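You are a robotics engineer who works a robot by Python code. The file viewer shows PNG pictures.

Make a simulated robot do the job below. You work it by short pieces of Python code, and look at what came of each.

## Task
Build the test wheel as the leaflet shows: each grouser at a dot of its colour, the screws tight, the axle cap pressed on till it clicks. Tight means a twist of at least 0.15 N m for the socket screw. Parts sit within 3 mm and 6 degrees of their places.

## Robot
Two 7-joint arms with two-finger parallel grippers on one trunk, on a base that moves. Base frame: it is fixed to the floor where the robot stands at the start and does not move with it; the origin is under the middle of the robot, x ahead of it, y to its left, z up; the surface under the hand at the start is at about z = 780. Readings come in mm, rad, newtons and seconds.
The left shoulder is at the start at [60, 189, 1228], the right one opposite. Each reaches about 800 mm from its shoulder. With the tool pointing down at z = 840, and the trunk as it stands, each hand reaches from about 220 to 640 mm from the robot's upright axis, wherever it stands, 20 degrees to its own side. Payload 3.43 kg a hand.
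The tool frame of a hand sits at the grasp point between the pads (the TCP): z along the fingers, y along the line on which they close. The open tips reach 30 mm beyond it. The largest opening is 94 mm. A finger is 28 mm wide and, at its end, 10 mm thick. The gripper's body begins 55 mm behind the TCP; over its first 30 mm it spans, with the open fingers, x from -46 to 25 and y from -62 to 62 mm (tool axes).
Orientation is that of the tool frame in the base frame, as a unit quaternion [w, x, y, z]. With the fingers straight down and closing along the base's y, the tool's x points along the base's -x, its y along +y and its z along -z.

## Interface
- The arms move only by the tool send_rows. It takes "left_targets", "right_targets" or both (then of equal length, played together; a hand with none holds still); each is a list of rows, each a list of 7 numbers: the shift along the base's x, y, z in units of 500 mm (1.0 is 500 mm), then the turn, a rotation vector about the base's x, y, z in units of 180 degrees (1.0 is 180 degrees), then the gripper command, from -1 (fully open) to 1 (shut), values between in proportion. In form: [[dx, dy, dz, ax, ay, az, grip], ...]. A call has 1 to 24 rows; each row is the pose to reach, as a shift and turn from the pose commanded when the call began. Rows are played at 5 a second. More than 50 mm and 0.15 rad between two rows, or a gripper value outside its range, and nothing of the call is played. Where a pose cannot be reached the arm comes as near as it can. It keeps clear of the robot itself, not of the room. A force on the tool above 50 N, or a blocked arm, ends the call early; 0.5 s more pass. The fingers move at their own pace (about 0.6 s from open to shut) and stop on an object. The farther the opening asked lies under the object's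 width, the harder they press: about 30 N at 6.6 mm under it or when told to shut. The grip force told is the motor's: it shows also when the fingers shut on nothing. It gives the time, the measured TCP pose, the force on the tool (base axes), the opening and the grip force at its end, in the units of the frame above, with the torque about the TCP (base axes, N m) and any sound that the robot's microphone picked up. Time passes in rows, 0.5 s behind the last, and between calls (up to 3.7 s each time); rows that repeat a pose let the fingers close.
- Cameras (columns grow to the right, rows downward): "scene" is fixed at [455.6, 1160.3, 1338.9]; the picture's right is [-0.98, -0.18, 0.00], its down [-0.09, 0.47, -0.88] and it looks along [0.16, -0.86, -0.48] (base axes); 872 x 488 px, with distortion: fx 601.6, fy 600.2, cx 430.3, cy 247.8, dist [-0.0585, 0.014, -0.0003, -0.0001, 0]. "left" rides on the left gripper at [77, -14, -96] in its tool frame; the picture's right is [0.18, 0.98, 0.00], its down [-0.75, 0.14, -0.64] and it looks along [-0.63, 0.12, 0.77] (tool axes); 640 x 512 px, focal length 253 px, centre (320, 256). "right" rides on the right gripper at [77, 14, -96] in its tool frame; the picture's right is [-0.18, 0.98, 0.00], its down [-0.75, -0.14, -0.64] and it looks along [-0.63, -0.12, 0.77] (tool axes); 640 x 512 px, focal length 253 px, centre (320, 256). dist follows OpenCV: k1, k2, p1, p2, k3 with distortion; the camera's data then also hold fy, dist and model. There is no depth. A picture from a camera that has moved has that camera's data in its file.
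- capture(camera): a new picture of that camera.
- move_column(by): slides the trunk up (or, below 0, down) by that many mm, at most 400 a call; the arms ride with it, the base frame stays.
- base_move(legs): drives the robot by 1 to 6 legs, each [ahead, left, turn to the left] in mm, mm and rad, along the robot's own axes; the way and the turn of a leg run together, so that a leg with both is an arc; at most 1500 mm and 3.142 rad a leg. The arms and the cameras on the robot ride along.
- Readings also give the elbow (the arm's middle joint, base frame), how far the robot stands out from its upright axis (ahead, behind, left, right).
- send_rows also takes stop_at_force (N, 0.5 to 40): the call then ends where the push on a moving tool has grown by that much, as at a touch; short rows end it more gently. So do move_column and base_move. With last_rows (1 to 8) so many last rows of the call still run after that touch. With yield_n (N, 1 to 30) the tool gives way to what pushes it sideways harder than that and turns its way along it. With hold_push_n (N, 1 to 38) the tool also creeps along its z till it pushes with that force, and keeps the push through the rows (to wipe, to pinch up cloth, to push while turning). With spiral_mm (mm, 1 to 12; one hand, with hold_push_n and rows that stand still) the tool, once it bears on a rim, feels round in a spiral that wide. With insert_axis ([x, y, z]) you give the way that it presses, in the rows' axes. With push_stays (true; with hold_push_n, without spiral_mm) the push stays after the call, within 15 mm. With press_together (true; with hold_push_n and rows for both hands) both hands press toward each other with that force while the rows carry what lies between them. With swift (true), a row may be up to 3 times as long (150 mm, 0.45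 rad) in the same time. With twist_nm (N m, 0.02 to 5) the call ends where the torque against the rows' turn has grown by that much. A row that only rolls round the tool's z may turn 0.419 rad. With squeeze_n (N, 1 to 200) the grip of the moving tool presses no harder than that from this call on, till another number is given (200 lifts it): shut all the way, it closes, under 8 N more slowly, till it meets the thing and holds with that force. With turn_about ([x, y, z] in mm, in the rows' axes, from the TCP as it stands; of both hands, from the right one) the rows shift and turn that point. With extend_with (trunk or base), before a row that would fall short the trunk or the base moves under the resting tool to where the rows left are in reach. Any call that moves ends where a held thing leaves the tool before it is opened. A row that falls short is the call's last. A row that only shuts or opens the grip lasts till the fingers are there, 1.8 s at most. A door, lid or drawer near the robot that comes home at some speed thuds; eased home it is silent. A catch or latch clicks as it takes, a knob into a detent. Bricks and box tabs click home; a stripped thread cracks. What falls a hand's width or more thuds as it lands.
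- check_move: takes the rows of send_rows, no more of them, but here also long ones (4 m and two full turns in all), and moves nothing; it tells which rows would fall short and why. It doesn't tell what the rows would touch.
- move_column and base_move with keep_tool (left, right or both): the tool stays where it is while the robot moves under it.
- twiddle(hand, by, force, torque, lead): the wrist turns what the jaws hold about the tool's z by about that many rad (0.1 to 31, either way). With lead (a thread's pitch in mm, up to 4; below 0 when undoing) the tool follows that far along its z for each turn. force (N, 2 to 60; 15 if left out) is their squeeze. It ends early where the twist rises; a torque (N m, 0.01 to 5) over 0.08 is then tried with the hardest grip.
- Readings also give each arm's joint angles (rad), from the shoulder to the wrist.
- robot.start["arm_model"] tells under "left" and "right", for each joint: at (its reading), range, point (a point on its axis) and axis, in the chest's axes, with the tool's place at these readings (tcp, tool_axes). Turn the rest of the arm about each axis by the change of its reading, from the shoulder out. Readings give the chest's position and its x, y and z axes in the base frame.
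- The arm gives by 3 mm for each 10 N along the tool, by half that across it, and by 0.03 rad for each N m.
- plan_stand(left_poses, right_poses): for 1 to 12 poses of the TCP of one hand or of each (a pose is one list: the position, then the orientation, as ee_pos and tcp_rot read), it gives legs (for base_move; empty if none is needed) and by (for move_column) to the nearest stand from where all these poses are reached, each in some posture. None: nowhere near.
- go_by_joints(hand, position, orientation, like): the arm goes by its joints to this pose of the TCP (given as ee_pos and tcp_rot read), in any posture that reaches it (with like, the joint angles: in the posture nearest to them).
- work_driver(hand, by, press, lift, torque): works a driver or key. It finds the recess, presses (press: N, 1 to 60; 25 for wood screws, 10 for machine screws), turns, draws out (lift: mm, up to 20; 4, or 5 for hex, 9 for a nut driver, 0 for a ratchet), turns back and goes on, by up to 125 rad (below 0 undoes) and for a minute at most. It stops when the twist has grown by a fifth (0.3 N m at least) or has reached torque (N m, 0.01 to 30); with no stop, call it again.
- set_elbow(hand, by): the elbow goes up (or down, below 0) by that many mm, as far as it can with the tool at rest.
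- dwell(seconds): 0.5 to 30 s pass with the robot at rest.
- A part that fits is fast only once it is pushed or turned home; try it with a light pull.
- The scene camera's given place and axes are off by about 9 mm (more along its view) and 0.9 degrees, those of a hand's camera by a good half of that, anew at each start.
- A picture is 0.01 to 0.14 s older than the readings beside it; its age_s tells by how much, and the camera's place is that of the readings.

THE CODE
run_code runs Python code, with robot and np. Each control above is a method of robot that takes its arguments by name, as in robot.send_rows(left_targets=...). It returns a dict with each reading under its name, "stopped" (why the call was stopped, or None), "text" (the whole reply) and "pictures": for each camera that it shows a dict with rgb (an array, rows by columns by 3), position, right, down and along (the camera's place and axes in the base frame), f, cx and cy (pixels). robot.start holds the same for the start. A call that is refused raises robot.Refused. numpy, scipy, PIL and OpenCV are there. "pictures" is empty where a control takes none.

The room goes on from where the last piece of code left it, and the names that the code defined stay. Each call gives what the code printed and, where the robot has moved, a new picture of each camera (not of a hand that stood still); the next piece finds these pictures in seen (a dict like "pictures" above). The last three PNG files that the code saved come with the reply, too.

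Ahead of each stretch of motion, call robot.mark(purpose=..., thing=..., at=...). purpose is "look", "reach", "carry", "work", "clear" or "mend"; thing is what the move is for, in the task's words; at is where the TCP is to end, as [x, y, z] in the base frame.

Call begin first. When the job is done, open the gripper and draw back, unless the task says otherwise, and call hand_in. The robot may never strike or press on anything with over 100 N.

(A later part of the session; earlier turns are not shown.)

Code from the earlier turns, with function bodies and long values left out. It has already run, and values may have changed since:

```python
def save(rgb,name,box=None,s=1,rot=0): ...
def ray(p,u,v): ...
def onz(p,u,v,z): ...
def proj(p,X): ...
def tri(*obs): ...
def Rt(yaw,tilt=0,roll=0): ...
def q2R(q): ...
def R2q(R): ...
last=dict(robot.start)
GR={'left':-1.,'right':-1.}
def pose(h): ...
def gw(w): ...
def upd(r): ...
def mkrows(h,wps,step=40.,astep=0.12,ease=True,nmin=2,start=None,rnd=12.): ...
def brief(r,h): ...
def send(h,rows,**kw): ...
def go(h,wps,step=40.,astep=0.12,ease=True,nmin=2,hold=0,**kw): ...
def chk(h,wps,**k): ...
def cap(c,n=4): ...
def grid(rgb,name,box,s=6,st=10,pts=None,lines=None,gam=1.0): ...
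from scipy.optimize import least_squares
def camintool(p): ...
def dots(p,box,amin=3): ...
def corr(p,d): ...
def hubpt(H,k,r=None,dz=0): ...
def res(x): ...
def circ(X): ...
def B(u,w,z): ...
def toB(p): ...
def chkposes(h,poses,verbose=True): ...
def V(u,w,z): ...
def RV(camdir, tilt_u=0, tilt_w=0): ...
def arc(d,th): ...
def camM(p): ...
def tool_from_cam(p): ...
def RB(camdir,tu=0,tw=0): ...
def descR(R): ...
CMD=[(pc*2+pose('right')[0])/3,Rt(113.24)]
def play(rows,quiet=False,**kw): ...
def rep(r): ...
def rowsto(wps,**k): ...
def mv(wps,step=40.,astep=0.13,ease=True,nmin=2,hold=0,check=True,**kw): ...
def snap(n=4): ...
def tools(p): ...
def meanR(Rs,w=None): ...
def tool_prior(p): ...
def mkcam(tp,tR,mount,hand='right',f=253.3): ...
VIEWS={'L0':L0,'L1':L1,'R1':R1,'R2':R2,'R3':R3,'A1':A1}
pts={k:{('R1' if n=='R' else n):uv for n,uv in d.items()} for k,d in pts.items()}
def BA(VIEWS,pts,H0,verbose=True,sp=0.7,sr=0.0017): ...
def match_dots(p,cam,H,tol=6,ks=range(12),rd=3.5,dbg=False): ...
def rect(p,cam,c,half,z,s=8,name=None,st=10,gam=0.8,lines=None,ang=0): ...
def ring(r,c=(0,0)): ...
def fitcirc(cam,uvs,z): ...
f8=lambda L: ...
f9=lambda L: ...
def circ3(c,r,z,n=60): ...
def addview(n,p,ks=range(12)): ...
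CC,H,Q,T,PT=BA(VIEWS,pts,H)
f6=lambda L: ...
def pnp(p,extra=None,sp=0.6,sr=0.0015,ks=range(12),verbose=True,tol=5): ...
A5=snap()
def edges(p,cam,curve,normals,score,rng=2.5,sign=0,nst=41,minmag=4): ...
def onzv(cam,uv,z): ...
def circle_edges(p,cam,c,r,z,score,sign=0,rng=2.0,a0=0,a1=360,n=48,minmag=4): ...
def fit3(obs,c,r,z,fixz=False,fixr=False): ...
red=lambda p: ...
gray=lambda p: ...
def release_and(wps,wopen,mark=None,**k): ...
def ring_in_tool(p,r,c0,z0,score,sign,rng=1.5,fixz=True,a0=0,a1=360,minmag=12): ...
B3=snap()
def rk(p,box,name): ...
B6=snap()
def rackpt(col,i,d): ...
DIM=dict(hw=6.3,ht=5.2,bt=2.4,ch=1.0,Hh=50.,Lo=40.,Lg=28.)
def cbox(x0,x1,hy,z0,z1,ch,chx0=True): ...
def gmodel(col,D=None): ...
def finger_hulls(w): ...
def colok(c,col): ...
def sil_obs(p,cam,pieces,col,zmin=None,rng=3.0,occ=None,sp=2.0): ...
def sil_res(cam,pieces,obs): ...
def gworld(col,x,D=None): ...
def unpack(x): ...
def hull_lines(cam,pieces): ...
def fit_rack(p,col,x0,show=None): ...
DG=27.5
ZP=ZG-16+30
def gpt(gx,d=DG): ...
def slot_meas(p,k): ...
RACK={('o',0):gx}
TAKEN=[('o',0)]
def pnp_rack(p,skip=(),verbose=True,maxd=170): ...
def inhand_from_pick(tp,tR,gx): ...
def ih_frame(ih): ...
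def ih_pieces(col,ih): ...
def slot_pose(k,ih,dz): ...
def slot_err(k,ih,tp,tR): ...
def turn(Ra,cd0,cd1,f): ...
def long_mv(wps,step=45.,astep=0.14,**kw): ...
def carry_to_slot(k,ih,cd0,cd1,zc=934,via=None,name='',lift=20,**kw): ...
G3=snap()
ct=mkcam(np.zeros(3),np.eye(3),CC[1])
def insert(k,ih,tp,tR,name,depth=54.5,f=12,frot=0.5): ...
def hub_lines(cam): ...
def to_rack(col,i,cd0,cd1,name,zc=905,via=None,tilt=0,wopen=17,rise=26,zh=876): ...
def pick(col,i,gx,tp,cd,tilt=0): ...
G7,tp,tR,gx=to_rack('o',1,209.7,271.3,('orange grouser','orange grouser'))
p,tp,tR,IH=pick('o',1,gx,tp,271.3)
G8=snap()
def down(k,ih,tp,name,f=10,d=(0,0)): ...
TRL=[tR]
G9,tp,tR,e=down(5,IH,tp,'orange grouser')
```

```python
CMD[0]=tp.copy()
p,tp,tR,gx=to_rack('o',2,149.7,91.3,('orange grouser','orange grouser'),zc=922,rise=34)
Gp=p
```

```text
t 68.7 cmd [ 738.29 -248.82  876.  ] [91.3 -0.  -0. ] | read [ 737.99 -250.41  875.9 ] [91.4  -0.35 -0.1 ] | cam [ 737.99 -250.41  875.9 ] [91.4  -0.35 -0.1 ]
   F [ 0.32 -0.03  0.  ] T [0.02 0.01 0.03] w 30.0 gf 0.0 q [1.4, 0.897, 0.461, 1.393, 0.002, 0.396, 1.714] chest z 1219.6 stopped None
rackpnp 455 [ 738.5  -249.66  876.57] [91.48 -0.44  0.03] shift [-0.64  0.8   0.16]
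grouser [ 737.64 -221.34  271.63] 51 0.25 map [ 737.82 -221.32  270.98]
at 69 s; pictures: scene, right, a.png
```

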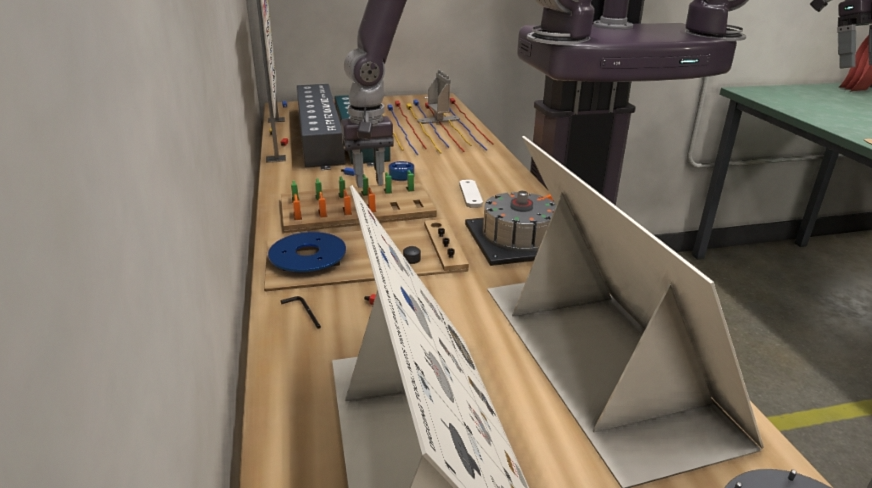

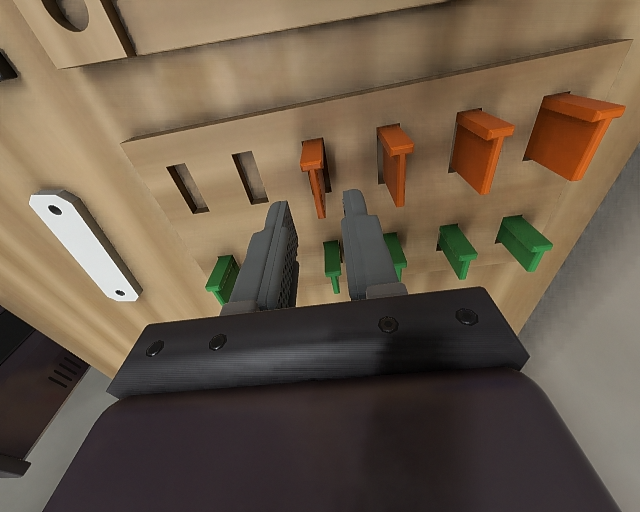

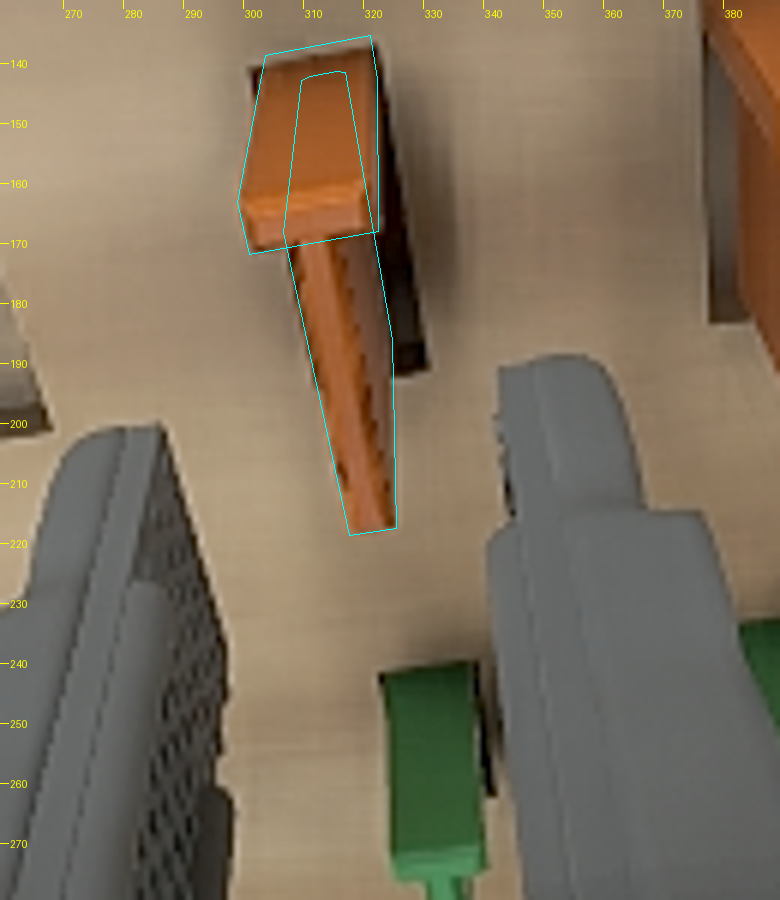

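```python
def fit_ih(p,col,ih,show=None):
    ct=mkcam(np.zeros(3),np.eye(3),CC[1]);mk=lambda d:ih+np.array([d[0],d[1],d[2],0,d[3]]);d=np.zeros(4)
    for rg in (4,2):
        ob=sil_obs(p,ct,ih_pieces(col,mk(d)),col,rng=rg,sp=1.5)
        if not ob: return ih
        s=least_squares(lambda d:np.r_[sil_res(ct,ih_pieces(col,mk(d)),ob)/0.6,d/np.array([.5,.4,.15,.4])],d,loss='soft_l1');d=s.x
    print('in-hand fit',len(ob),d);return mk(d)
def show_hub(p,col,ih,box=(200,70,440,280)):
    ct=mkcam(np.zeros(3),np.eye(3),CC[1]);grid(p['rgb'],'a.png',box,6,gam=0.65,lines=hull_lines(ct,ih_pieces(col,ih))+hub_lines(p['cam']))
p,tp,tR,IH=pick('o',2,gx,tp,91.3);Gq=p
assert 3<last['right_width']<5
CMD[0]=tp.copy()
r=carry_to_slot(9,IH,91.3,89.7,zc=932,name='orange grouser',step=42)
G10=snap();tp,tR=pnp(G10);print(slot_err(9,IH,tp,tR));IH2=fit_ih(G10,'o',IH);print(slot_err(9,IH2,tp,tR))
show_hub(G10,'o',IH2)
```

```text
t 70.7 cmd [ 738.42 -248.83  848.3 ] [91.3 -0.  -0. ] | read [ 738.31 -248.91  848.1 ] [91.4   0.03  0.16] | cam [ 738.31 -248.91  848.1 ] [91.4   0.03  0.16]
   F [0.62 0.17 0.1 ] T [ 0.01 -0.02  0.01] w 4.2 gf 29.9 q [1.4, 0.974, 0.469, 1.342, 0.01, 0.354, 1.707] chest z 1219.6 stopped None
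rackpnp 343 [ 737.65 -248.93  848.22] [91.45 -0.28  0.32] shift [-0.62  0.06 -0.34]
in hand: origin [27.5   0.75 14.07] dir [-1.    0.   -0.01] down [-0.01  0.    1.  ]
t 73.2 cmd [ 475.3  -160.31  916.5 ] [89.74  0.    0.33] | read [ 476.2  -158.96  915.2 ] [89.9  -0.25  0.38] | cam [ 476.2  -158.96  915.2 ] [89.9  -0.25  0.38]
   F [ 0.19 -1.06 -0.2 ] T [ 0.02 -0.02  0.02] w 4.2 gf 29.8 q [0.766, 0.112, 1.164, 1.843, 0.379, 0.021, 1.998] chest z 1219.6 stopped None
pnp [6, 7, 8, 9, 10, 11] [ 476.47 -160.14  915.47] [89.86 -0.22  0.46] shift [-0.35 -0.29 -0.07] res px 0.09
(array([-0.33,  0.86,  3.04]), array([-0.22,  0.14,  0.12]))
in-hand fit 66 [-0.83 -0.11 -0.05 -0.24]
(array([0.54, 0.63, 3.15]), array([-0.22,  0.09,  0.12]))
at 73 s; pictures: scene, right, a.png
```

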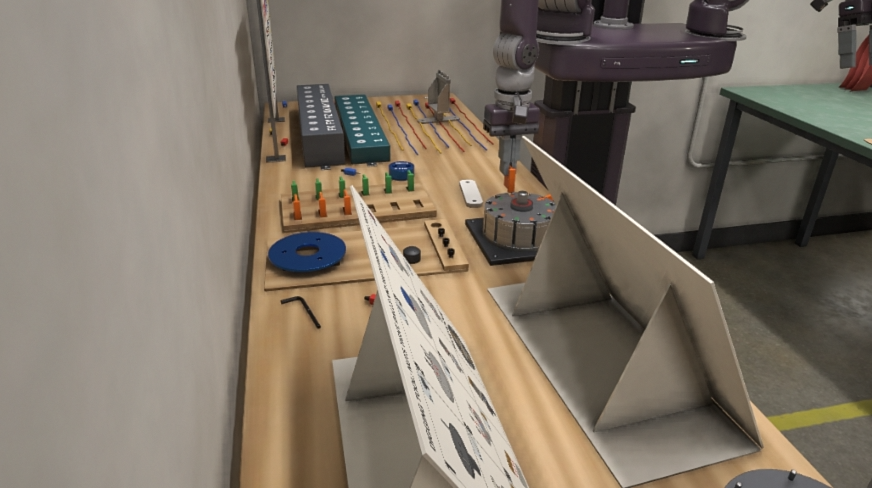

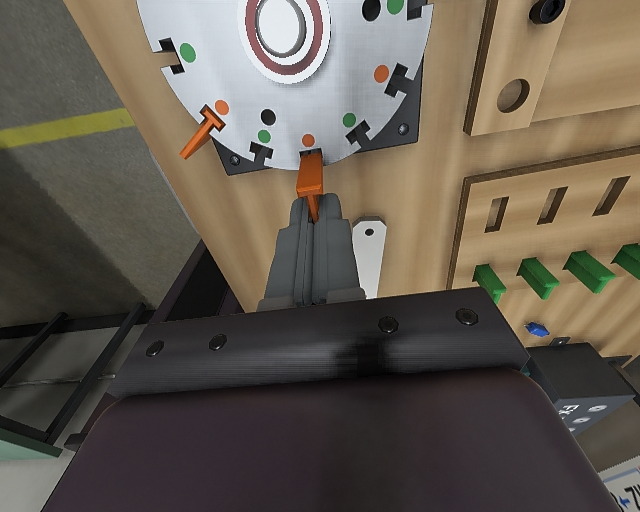

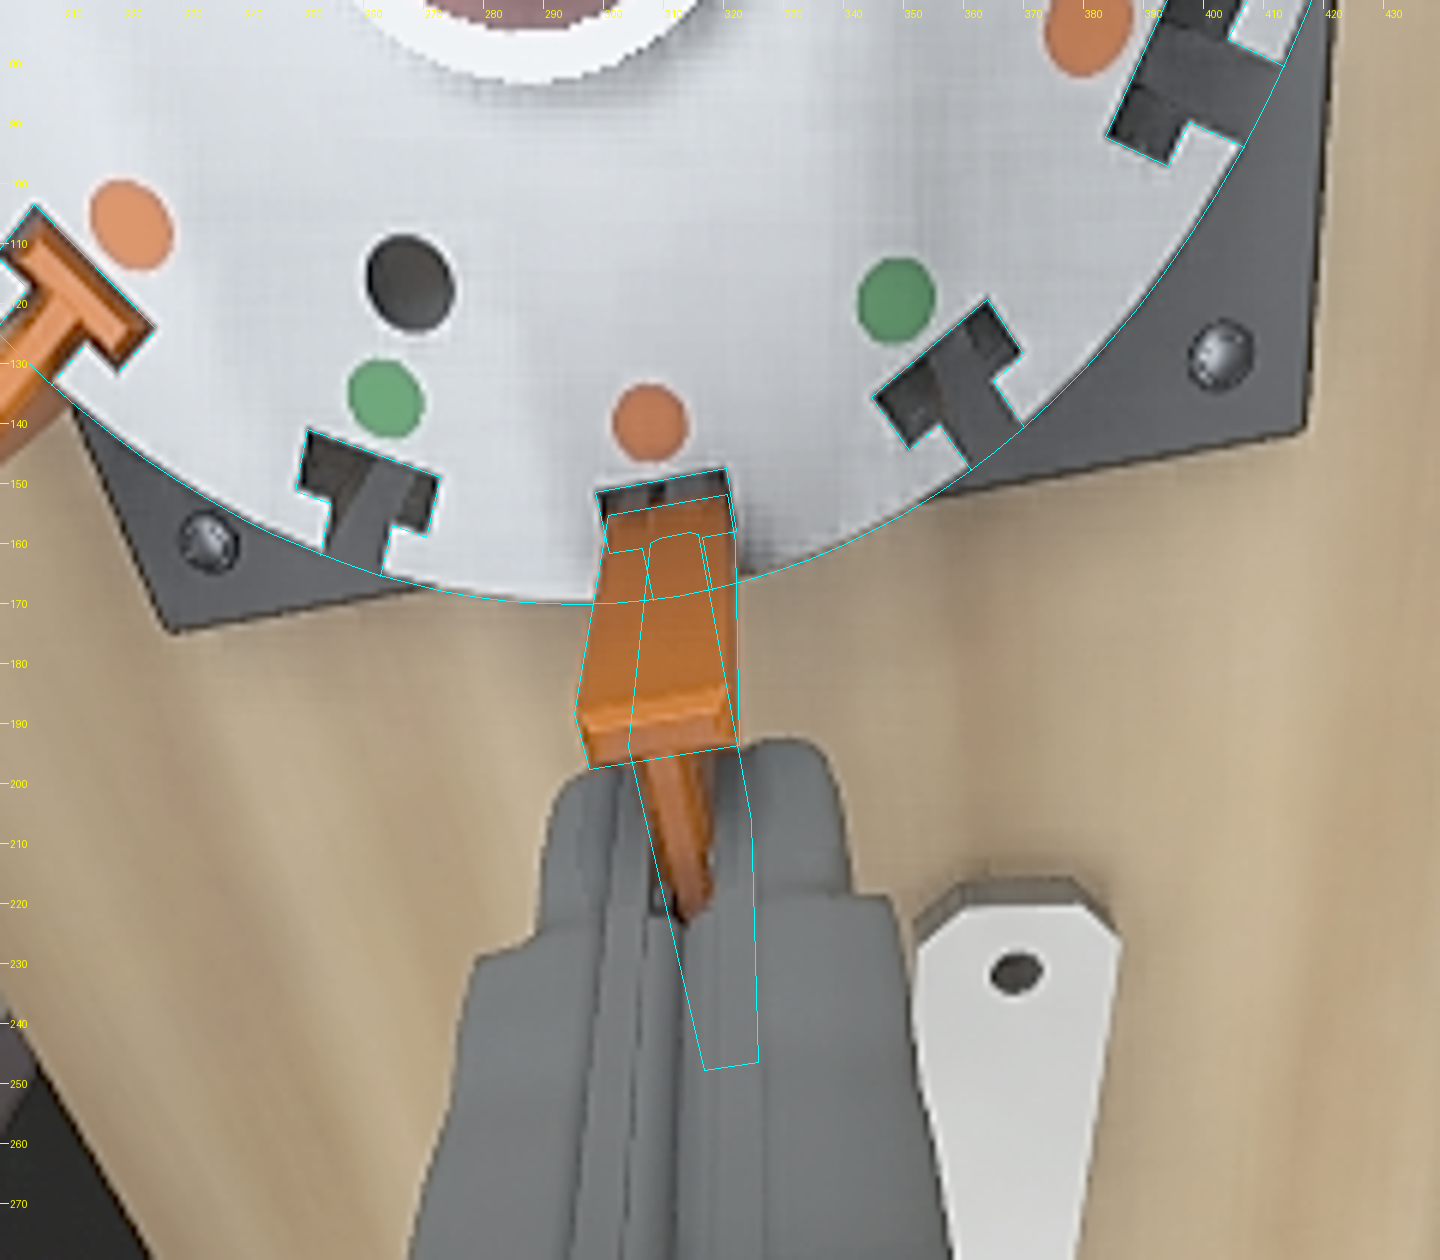

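```python
IH=IH2;TRL=[tR]
G11,tp,tR,e=down(9,IH,tp,'orange grouser',d=(-0.2,-0.35))
show_hub(G11,'o',IH)
```

```text
t 76.5 cmd [ 476.12 -159.93  858.33] [89.74  0.    0.33] | read [ 474.87 -160.02  860.8 ] [89.9  -0.25  0.38] | cam [ 474.87 -160.02  860.8 ] [89.9  -0.25  0.38]
   F [-0.24 -0.55  1.3 ] T [ 0.02  0.01 -0.01] w 4.2 gf 29.8 q [0.759, 0.148, 1.457, 1.517, 0.421, 0.017, 1.963] chest z 1219.6 stopped stopped in row 13 (right hand): the force on the tool changed by as much as was asked; the commanded pose now lies on the row's line, as far along as the tool got
  >> stopped in row 13 (right hand): the force on the tool changed by as much as was asked; the commanded pose now lies on the row's line, as far along as the tool got
pnp [6, 7, 8, 9, 10, 11] [ 475.11 -159.38  861.64] [89.81 -0.21  0.45] shift [-0.2   0.22  0.08] res px 0.06
slot err [ -0.2   -0.69 -50.69] [-0.21  0.08  0.07]
at 77 s; pictures: scene, right, a.png
```

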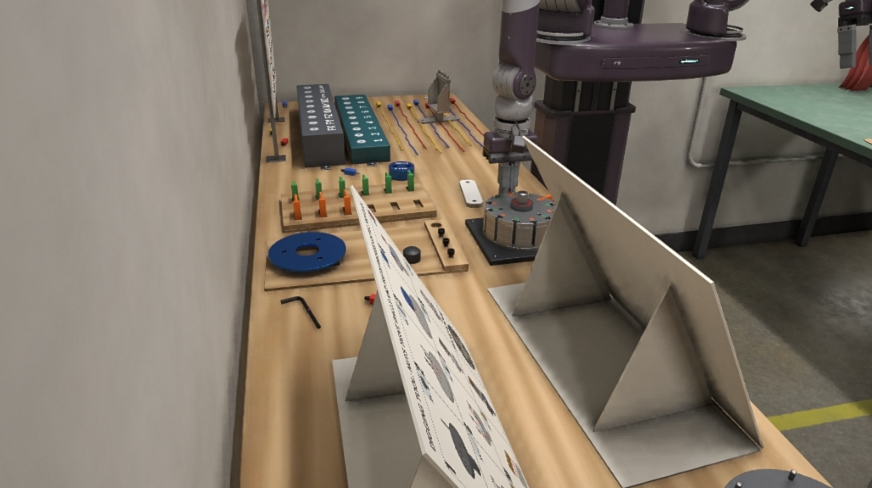

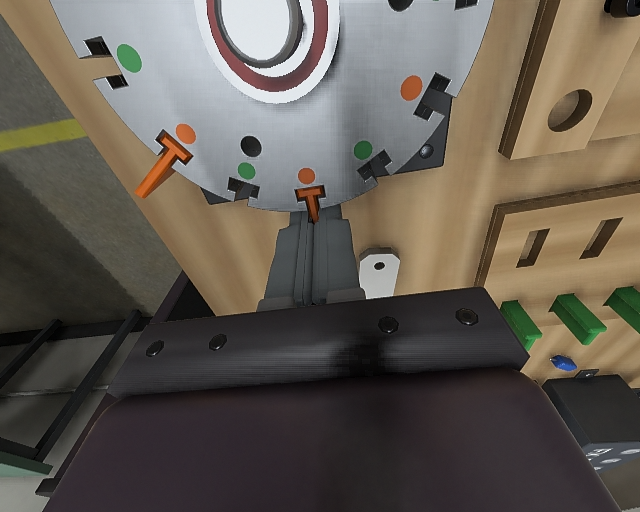

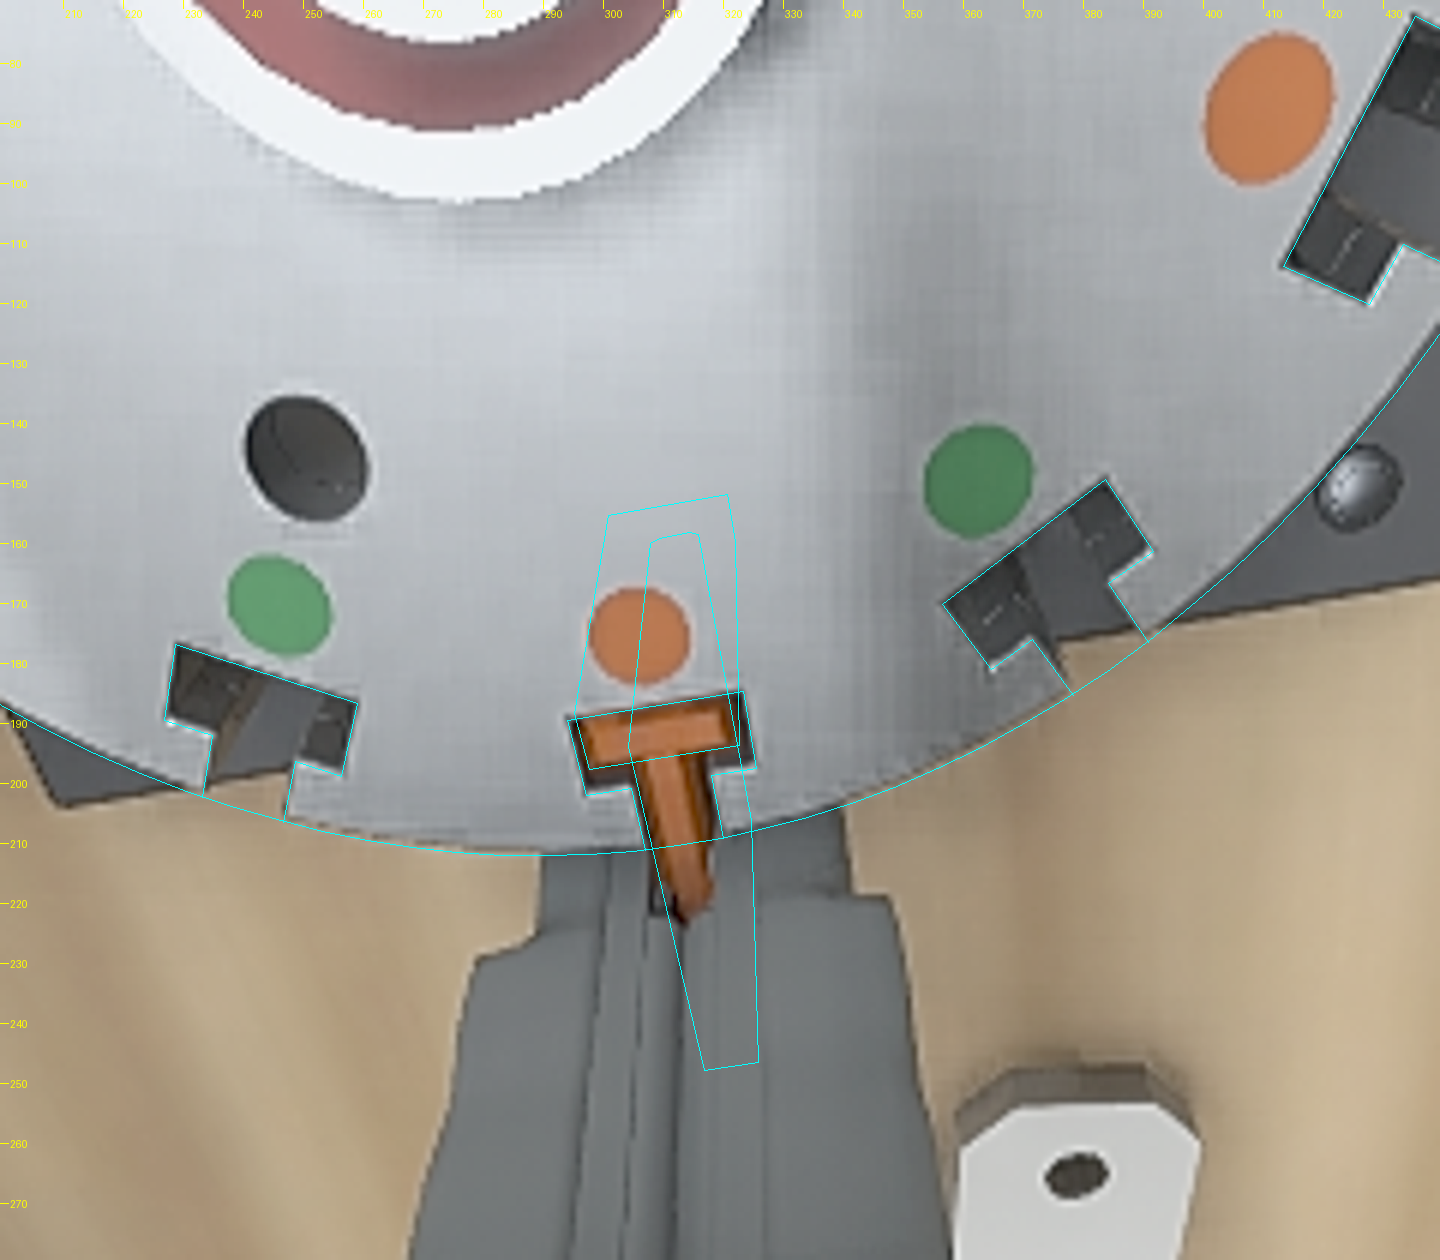

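```python
for n,p in dict(A5=A5,B3=B3,B6=B6,G3=G3,G8=G8,G10=G10,G11=G11).items():
    p['dots']=[(int(k),u,v) for k,u,v in p['dots']];VIEWS[n]=p
CCo,Ho=CC.copy(),H.copy()
CC,H,Q,T,PT=BA(VIEWS,pts,H);hb=toB(H[:3]);ct=mkcam(np.zeros(3),np.eye(3),CC[1])
tp,tR=pnp(G11)
CMD[0]=tp.copy()
p,tp,tR,gx=to_rack('o',3,89.7,91.3,('orange grouser','orange grouser'),zc=898)
```

```text
rms 0.3648970823731134 max 2.34081499466231
mountR [ 0.35  1.18 -2.54] [-0.19  0.29 -0.38] sd [0.22 0.49 0.71] [0.06 0.07 0.07]
hub [475.91 -74.1  849.15] 52.05758895828824 -0.2579748923681464 sd [0.23 0.25 0.84 0.07 0.08] finger [-0.14  0.67  0.07]
  L0 [ 0.42 -0.46  0.  ] [-0.02 -0.04 -0.03]
  L1 [-0.05  0.35 -0.06] [0.03 0.01 0.01]
  R1 [-0.4   0.29 -0.12] [-0.01  0.04  0.03]
  R2 [-0.12 -0.07 -0.37] [-0.    0.04 -0.01]
  R3 [ 0.08 -0.19  0.14] [ 0.01 -0.06  0.03]
  A1 [0.29 0.1  0.4 ] [0.01 0.03 0.02]
  A2 [ 0.24  0.06 -0.29] [-0.   -0.01 -0.  ]
  A4 [ 0.17  0.46 -0.39] [ 0.01 -0.01  0.01]
  A5 [ 0.3  -0.15  0.43] [-0.01  0.    0.02]
  B3 [-0.29  0.34  0.33] [ 0.    0.01 -0.01]
  B6 [-0.21 -0.3  -0.22] [-0.   -0.03  0.01]
  G3 [-0.55  0.17  0.09] [0.02 0.01 0.02]
  G8 [ 0.1  -1.29  0.62] [-0.01 -0.03 -0.02]
  G10 [-0.09 -0.01 -0.28] [-0.01 -0.   -0.03]
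  G11 [ 0.08  0.49 -0.17] [-0.   -0.02 -0.05]
  w1 [ 515.2  -244.07  788.71]
  w2 [ 500.91 -346.77  788.71]
  axle [ 625.43 -136.55  863.22]
  key1 [871.06 133.57 782.15]
  key2 [925.61  54.3  783.19]
  s1 [626.4  -91.51 807.93]
  s2 [627.24 -51.26 807.82]
  s3 [628.04 -11.64 807.7 ]
  brg [685.65 -97.45 802.3 ]
  ch0 [917.93 -78.37 802.28]
  ch1 [ 855.5  -112.38  802.03]
  ch2 [857.18 -41.53 801.64]
pnp [6, 7, 8, 9, 10, 11] [ 475.39 -159.12  861.39] [89.82 -0.21  0.45] shift [ 0.08  0.49 -0.17] res px 0.05
t 79.6 cmd [ 788.26 -247.51  876.  ] [91.3 -0.  -0. ] | read [ 788.62 -247.43  874.2 ] [91.56 -0.03  0.25] | cam [ 788.62 -247.43  874.2 ] [91.56 -0.03  0.25]
   F [-0.71  0.63 -0.5 ] T [ 0.01 -0.01 -0.02] w 29.6 gf 0.1 q [1.415, 1.047, 0.346, 1.204, 0.009, 0.545, 1.691] chest z 1221.9 stopped None
rackpnp 342 [ 787.8  -247.56  875.56] [91.54  0.03  0.32] shift [-0.39  0.39  1.2 ]
grouser [ 787.74 -220.06  271.42] 49 0.27 map [ 787.84 -220.01  270.86]
at 80 s; pictures: scene, right, a.png
```

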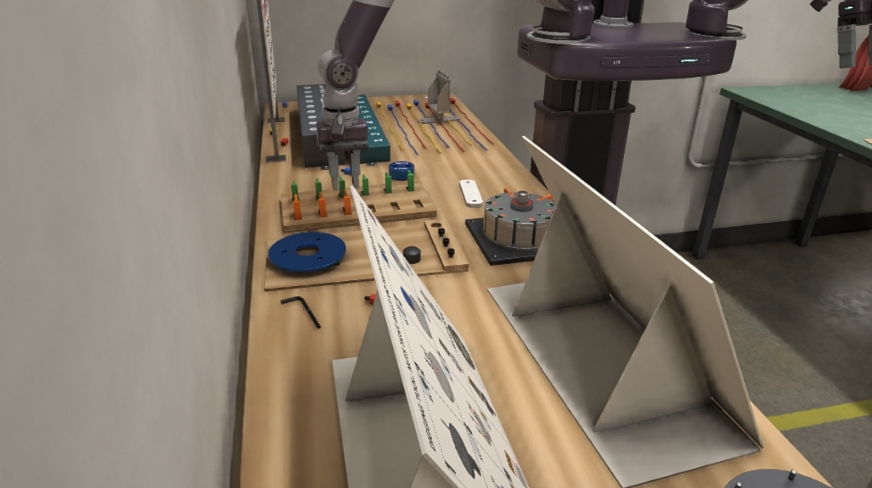

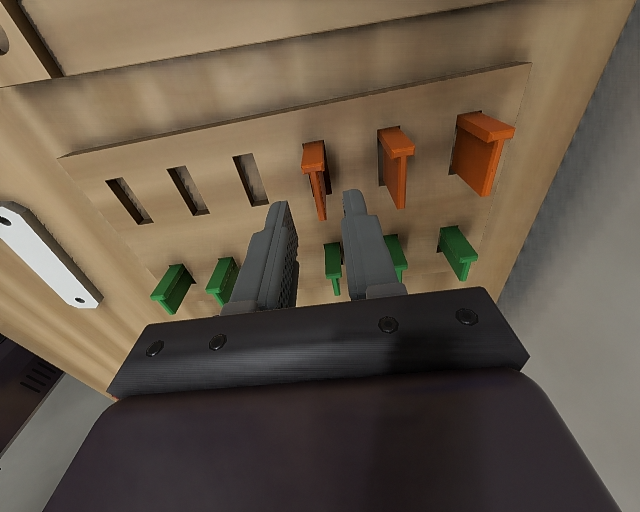

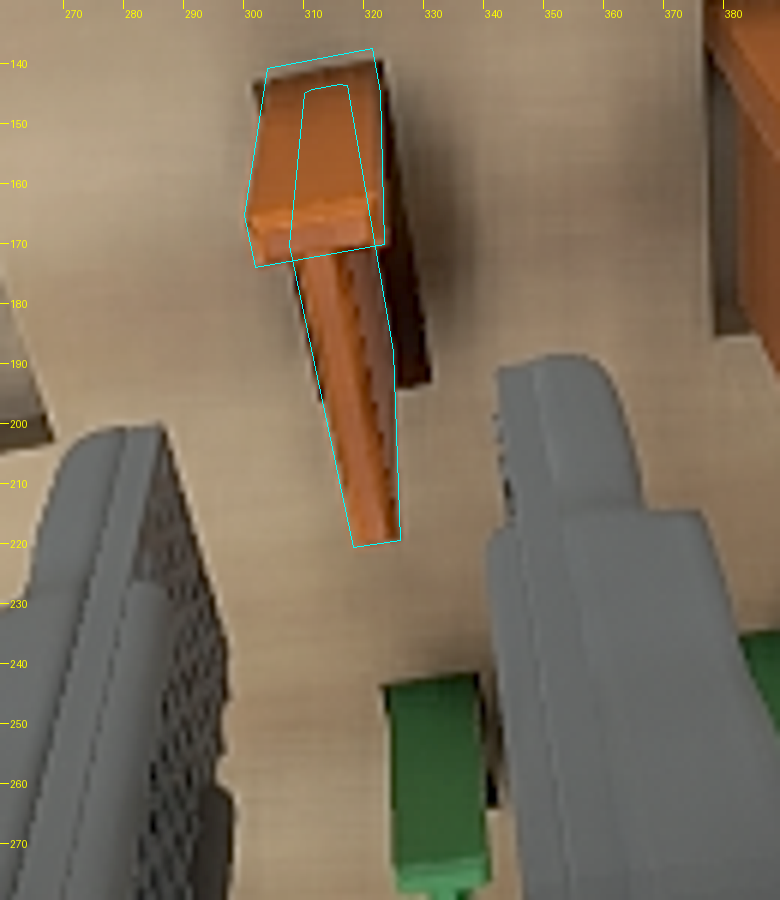

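```python
def pick(col,i,gx,tp,cd,tilt=0):
    CMD[0]=0.5*(tp+CMD[0]);g=gpt(gx,DG+0.3);Re=RB(cd,tilt);pe=B(*g,ZP)
    if tilt: pe=B(*g,ZP-22)-Re[:,2]*22
    rows=rowsto([(pe-Re[:,2]*16,Re,gw(24)),(pe,Re,gw(20))],step=14);rows+=[rows[-1][:6]+[gw(16)],rows[-1][:6]+[1.0]]
    t=robot.check_move(right_targets=rows)['text'];assert t.startswith('every row'),t
    r=play(rows);TAKEN.append((col,i));p=snap();tp,tR=pnp_rack(p);ih=inhand_from_pick(tp,tR,gx);ih[4]=-0.15
    assert 3<last['right_width']<5
    if ih[3]<0: ih=fit_ih(p,col,ih)
    CMD[0]=0.6*CMD[0]+0.4*tp
    return p,tp,tR,ih
def hover(k,col,ih,cd0,cd1,name,**kw):
    carry_to_slot(k,ih,cd0,cd1,name=name,**kw)
    p=snap();tp,tR=pnp(p);print(slot_err(k,ih,tp,tR));ih2=fit_ih(p,col,ih);e=slot_err(k,ih2,tp,tR);print(e);TRL[0]=tR
    show_hub(p,col,ih2,box=(220,110,420,290));return p,tp,tR,ih2,e[0]
p,tp,tR,IH=pick('o',3,gx,tp,91.3)
G12,tp,tR,IH,e=hover(11,'o',IH,91.3,149.7,'orange grouser',zc=932,step=42)
```

```text
t 81.4 cmd [ 788.42 -247.85  848.3 ] [91.3 -0.  -0. ] | read [ 788.96 -247.9   847.5 ] [91.56  0.03  0.16] | cam [ 788.96 -247.9   847.5 ] [91.56  0.03  0.16]
   F [ 0.95 -0.08 -1.1 ] T [-0.   -0.01  0.02] w 4.2 gf 29.7 q [1.415, 1.126, 0.346, 1.148, 0.003, 0.518, 1.695] chest z 1221.9 stopped None
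rackpnp 257 [ 788.58 -248.49  847.95] [91.49  0.04  0.15] shift [-0.33  0.37  0.16]
in hand: origin [28.4  -0.12 13.73] dir [-1. -0. -0.] down [-0. -0.  1.]
in-hand fit 52 [ 0.06 -0.4  -1.54  0.03]
t 83.8 cmd [ 551.33 -117.96  914.63] [149.74  -1.47   0.85] | read [ 552.38 -115.71  913.1 ] [149.77  -1.38   0.57] | cam [ 552.38 -115.71  913.1 ] [149.77  -1.38   0.57]
   F [ 0.    0.76 -0.2 ] T [-0.05 -0.02  0.04] w 4.2 gf 30.3 q [0.855, 0.522, 0.677, 1.819, 0.183, 0.134, 1.061] chest z 1219.9 stopped None
pnp [0, 1, 8, 9, 10, 11] [ 551.96 -115.96  914.34] [149.73  -1.42   0.67] shift [0.62 0.18 0.62] res px 0.07
(array([-0.32,  1.9 ,  3.64]), array([-0.14, -0.13, -0.01]))
in-hand fit 68 [ 0.18 -0.03  1.39 -0.11]
(array([-1.68,  1.79,  3.68]), array([-0.14,  1.25, -0.01]))
at 84 s; pictures: scene, right, a.png
```

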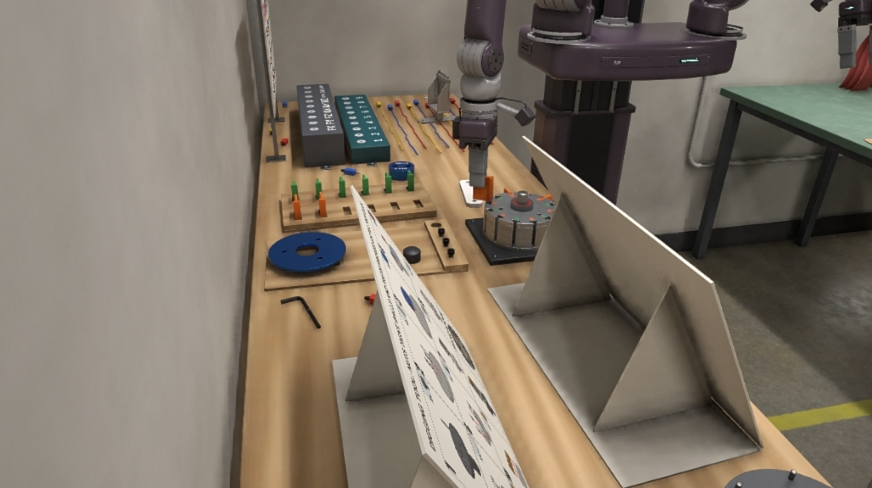

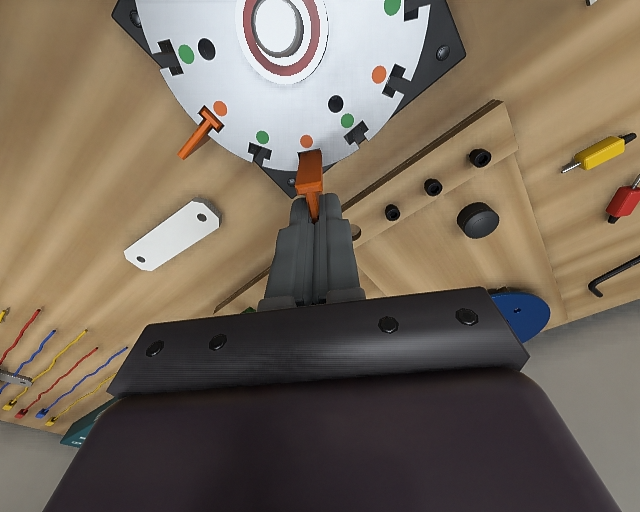

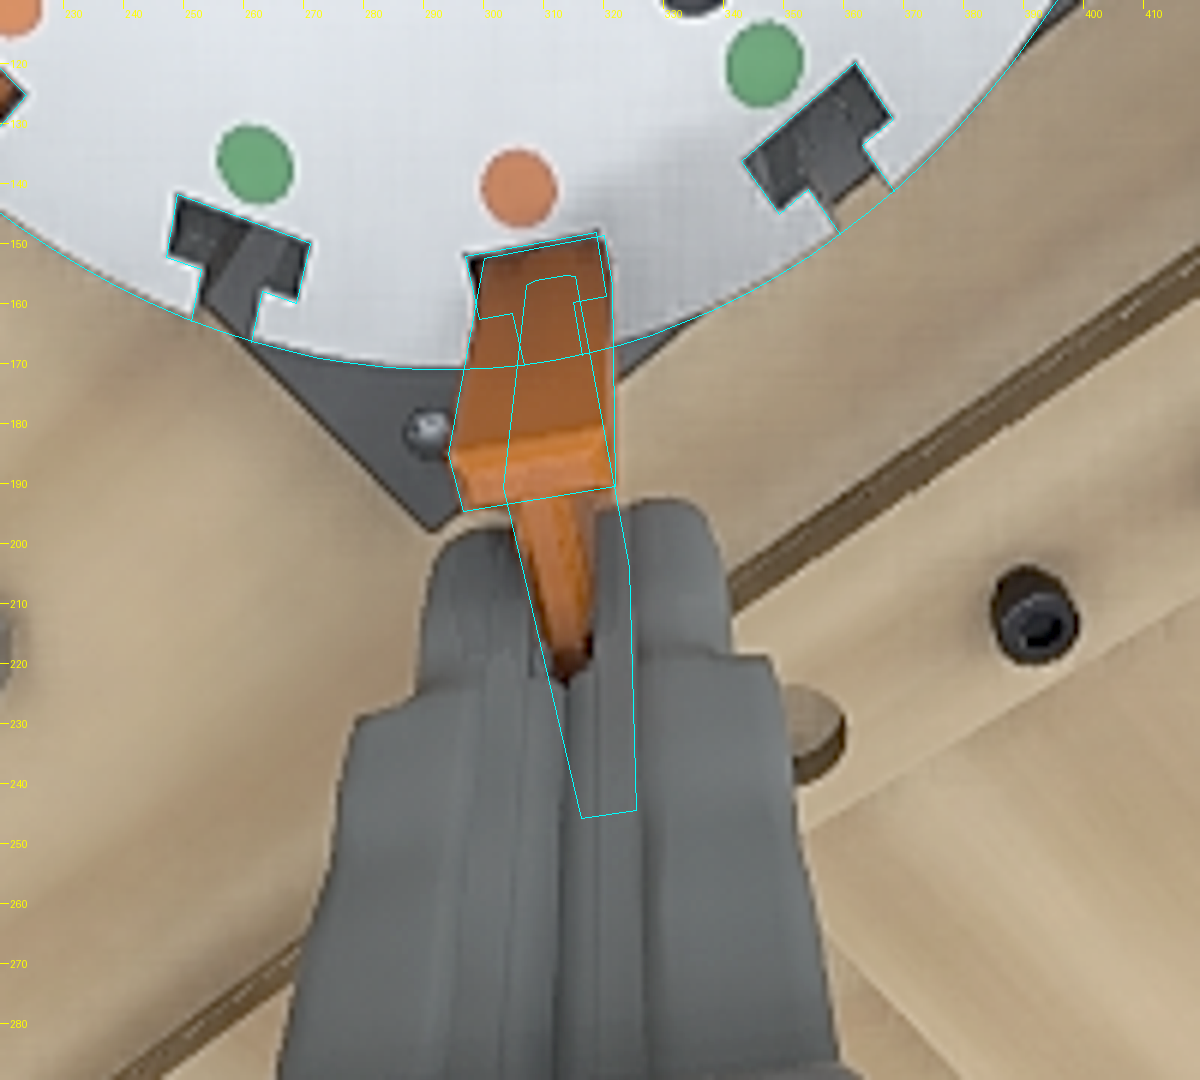

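```python
def fit_ih(p,col,ih,top_only=False):
    ct=mkcam(np.zeros(3),np.eye(3),CC[1]);mk=lambda d:ih+np.array([d[0],d[1],d[2],0,d[3]]);d=np.zeros(4)
    for rg in (4,2):
        P_=ih_pieces(col,mk(d));ob=sil_obs(p,ct,P_,col,rng=rg,sp=1.5)
        if top_only: ob=[o for o in ob if (P_[o[0]][o[1]][2]*(1-o[3])+P_[o[0]][o[2]][2]*o[3])<48]
        if not ob: return ih
        s=least_squares(lambda d:np.r_[sil_res(ct,ih_pieces(col,mk(d)),ob)/0.6,d/np.array([.5,.4,.15,.4])],d,loss='soft_l1');d=s.x
    print('in-hand fit',len(ob),d);return mk(d)
import inspect
def pick(col,i,gx,tp,cd,tilt=0):
    CMD[0]=0.5*(tp+CMD[0]);g=gpt(gx,DG+0.3);Re=RB(cd,tilt);pe=B(*g,ZP)
    if tilt: pe=B(*g,ZP-22)-Re[:,2]*22
    rows=rowsto([(pe-Re[:,2]*16,Re,gw(24)),(pe,Re,gw(20))],step=14);rows+=[rows[-1][:6]+[gw(16)],rows[-1][:6]+[1.0]]
    t=robot.check_move(right_targets=rows)['text'];assert t.startswith('every row'),t
    r=play(rows);TAKEN.append((col,i));p=snap();tp,tR=pnp_rack(p);ih=inhand_from_pick(tp,tR,gx);ih[4]=-0.2
    assert 3<last['right_width']<5
    if ih[3]<0: ih=fit_ih(p,col,ih,top_only=True)
    CMD[0]=0.6*CMD[0]+0.4*tp
    return p,tp,tR,ih
def align(k,col,ih,tp,tR,dz=1.8,db=0.45,rot=False):
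    e,rv=slot_err(k,ih,tp,tR);pe,Re=slot_pose(k,ih,dz);o,R=ih_frame(ih);bl=o+R@np.array([0,0,-DIM['Hh']])
    Rn=meanR([tR,Re],[0.2,0.8]) if rot else tR;pe=pe+Re@bl-Rn@bl
    d=pe-tp;n=np.linalg.norm(d[:2]);d[:2]*=max(0.35,(n-db)/n)
    CMD[0]=tp.copy();rows=rowsto([(tp+d,Rn@tR.T@CMD[1])],ease=False,nmin=2);play(rows)
    p=snap();tp,tR=pnp(p);e=slot_err(k,ih,tp,tR);print(e);TRL[0]=tR;return p,tp,tR,e[0]
IH[2]=-0.1;IH=fit_ih(G12,'o',IH);print(IH)
G13,tp,tR,e=align(11,'o',IH,tp,tR,rot=True)
```

```text
in-hand fit 69 [-0.17  0.02  0.03 -0.03]
[28.46 13.32 -0.07 -1.   -0.26]
t 84.6 cmd [ 551.51 -117.37  913.09] [149.76  -0.38   0.35] | read [ 550.17 -117.04  912.2 ] [149.77  -0.41   0.46] | cam [ 550.17 -117.04  912.2 ] [149.77  -0.41   0.46]
   F [-0.16  0.39 -1.1 ] T [ 0.02 -0.01 -0.03] w 4.2 gf 30.2 q [0.848, 0.538, 0.654, 1.847, 0.103, 0.103, 1.148] chest z 1219.9 stopped None
pnp [0, 1, 8, 9, 10, 11] [ 550.78 -117.77  913.11] [149.72  -0.41   0.46] shift [ 0.37 -0.66  0.73] res px 0.10
(array([-0.77, -0.04,  1.93]), array([ 0.19,  0.52, -0.02]))
at 85 s; pictures: scene
```

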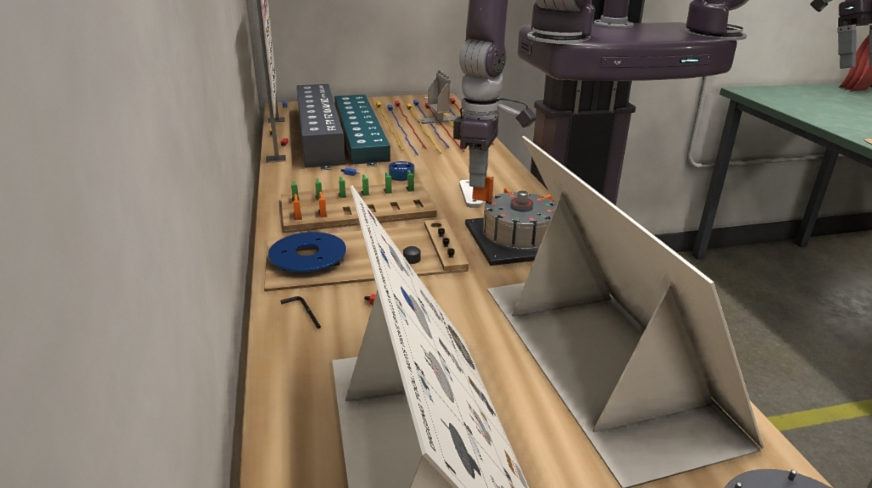

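```python
G14,tp,tR,e=down(11,IH,tp,'orange grouser',d=(0.5,0))
```

```text
t 88.0 cmd [ 551.21 -118.03  857.18] [149.76  -0.38   0.35] | read [ 551.39 -118.77  860.2 ] [149.66  -0.31   0.41] | cam [ 551.39 -118.77  860.2 ] [149.66  -0.31   0.41]
   F [-0.51  1.85 -0.3 ] T [ 0.    0.   -0.04] w 4.2 gf 29.7 q [0.853, 0.637, 0.805, 1.655, 0.237, 0.045, 1.009] chest z 1221.5 stopped stopped in row 13 (right hand): the force on the tool changed by as much as was asked; the commanded pose now lies on the row's line, as far along as the tool got
  >> stopped in row 13 (right hand): the force on the tool changed by as much as was asked; the commanded pose now lies on the row's line, as far along as the tool got
pnp [0, 1, 8, 9, 10, 11] [ 551.37 -118.63  860.95] [149.66  -0.33   0.42] shift [-0.41 -0.12 -0.08] res px 0.04
slot err [  0.27  -0.44 -50.27] [ 0.2   0.43 -0.08]
at 88 s; pictures: scene, right
```

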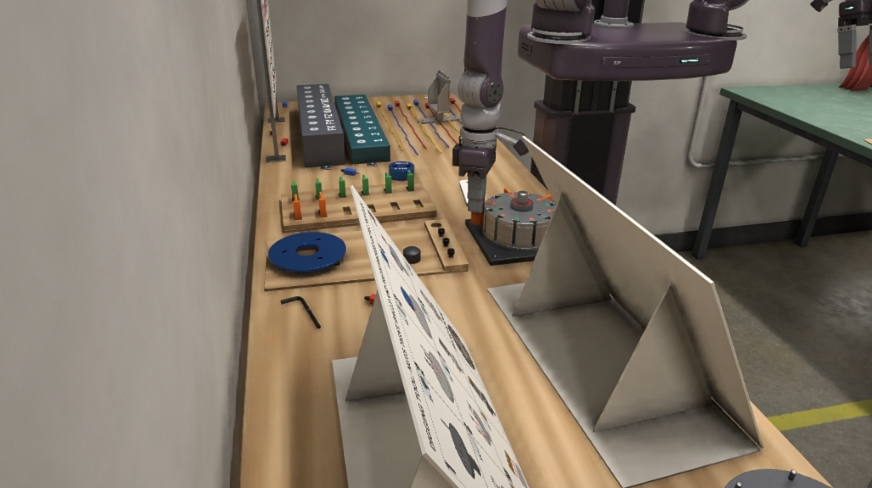

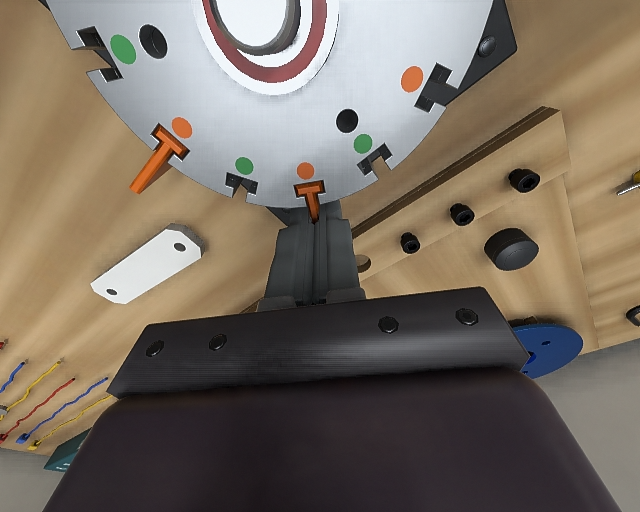

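```python
CMD[0]=tp.copy()
p,tp,tR,gx=to_rack('o',4,149.7,91.3,('orange grouser','orange grouser'),zc=898)
```

```text
t 90.7 cmd [ 838.45 -246.28  876.  ] [91.3 -0.   0. ] | read [ 838.68 -248.02  875.6 ] [91.56 -0.16  0.44] | cam [ 838.68 -248.02  875.6 ] [91.56 -0.16  0.44]
   F [-0.61 -0.39  0.7 ] T [0.01 0.01 0.01] w 29.0 gf 0.0 q [1.431, 1.239, 0.208, 0.956, 0.01, 0.74, 1.674] chest z 1220.4 stopped None
rackpnp 226 [ 838.19 -247.39  875.93] [91.53 -0.17  0.42] shift [-0.95  0.51  0.41]
grouser [ 837.78 -218.89  271.48] 48 0.27 map [ 837.82 -218.79  271.3 ]
at 91 s; pictures: scene, right, a.png
```

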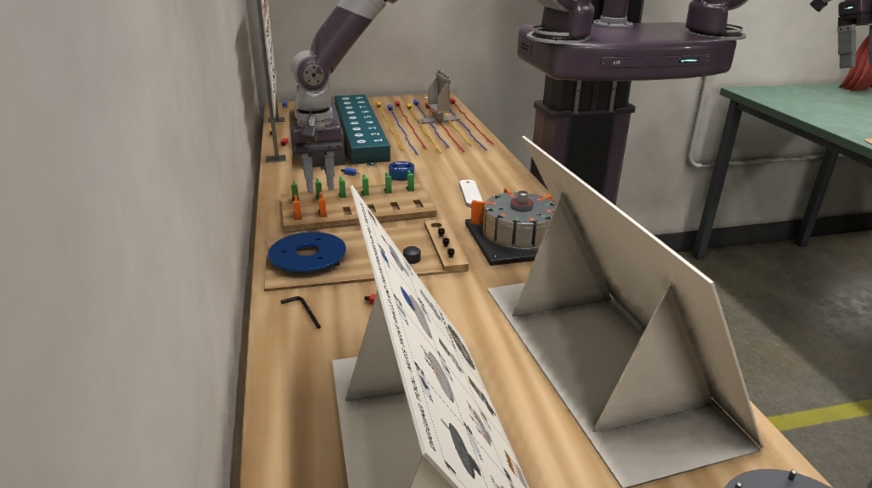

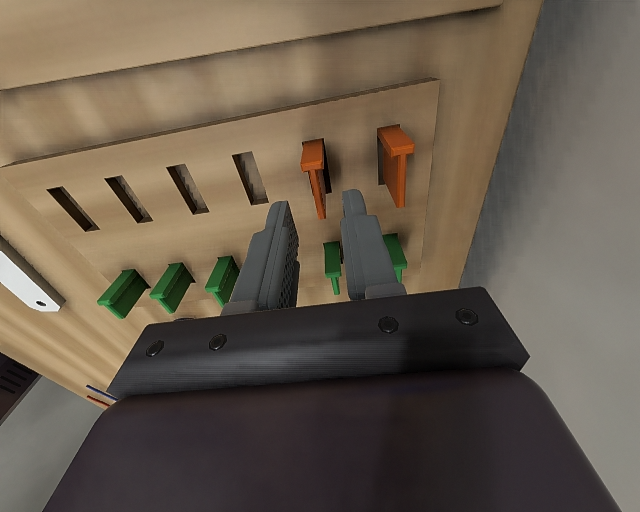

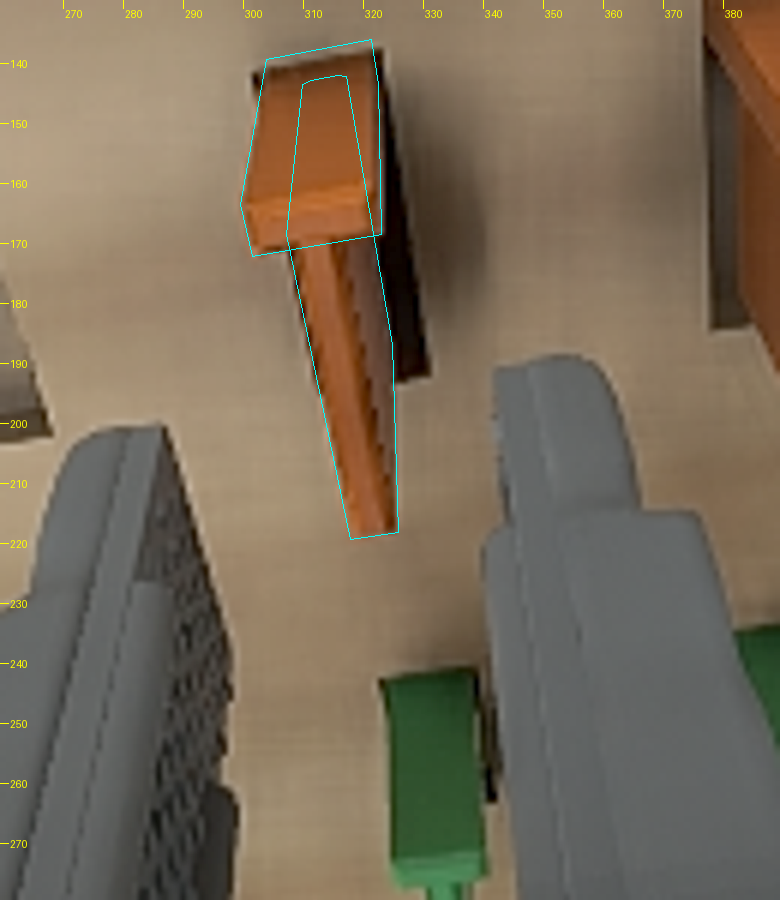

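```python
CMD[1]=RB(91.4,-0.05,0.2)
p,tp,tR,IH=pick('o',4,gx,tp,91.3)
G15,tp,tR,IH,e=hover(1,'o',IH,91.3,209.7,'orange grouser',zc=932,step=42)
```

```text
t 93.4 cmd [ 838.5  -246.68  848.3 ] [91.3  0.  -0. ] | read [ 838.92 -246.71  847.2 ] [91.15  0.06 -0.1 ] | cam [ 838.92 -246.71  847.2 ] [91.15  0.06 -0.1 ]
   F [ 1.01 -0.44  0.2 ] T [ 0.01 -0.07 -0.02] w 4.0 gf 29.6 q [1.428, 1.319, 0.201, 0.899, -0.002, 0.721, 1.693] chest z 1220.4 stopped None
rackpnp 137 [ 837.89 -247.53  848.16] [91.03  0.04 -0.06] shift [-0.71  0.2   0.27]
in hand: origin [28.66  0.4  13.84] dir [-1.    0.01  0.  ] down [ 0. -0.  1.]
in-hand fit 26 [-0.23 -0.07  0.01  0.04]
t 98.2 cmd [551.21 -30.89 915.95] [209.74   0.06   0.03] | read [551.88 -30.32 915.  ] [209.47   0.11   0.12] | cam [551.88 -30.32 915.  ] [209.47   0.11   0.12]
   F [ 0.02 -1.21 -0.9 ] T [ 0.02  0.   -0.01] w 4.0 gf 29.6 q [0.667, 0.654, 0.555, 1.646, 0.002, 0.281, 0.386] chest z 1220.1 stopped None
pnp [0, 1, 2, 3, 10, 11] [551.49 -30.46 915.56] [209.48   0.1    0.16] shift [-0.15  0.04 -0.05] res px 0.04
(array([0.57, 0.46, 3.55]), array([ 0.09, -0.1 , -0.26]))
in-hand fit 67 [-0.34  0.47 -0.06 -0.25]
(array([0.96, 0.22, 3.09]), array([ 0.09, -0.16, -0.26]))
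at 98 s; pictures: scene, right, a.png
```

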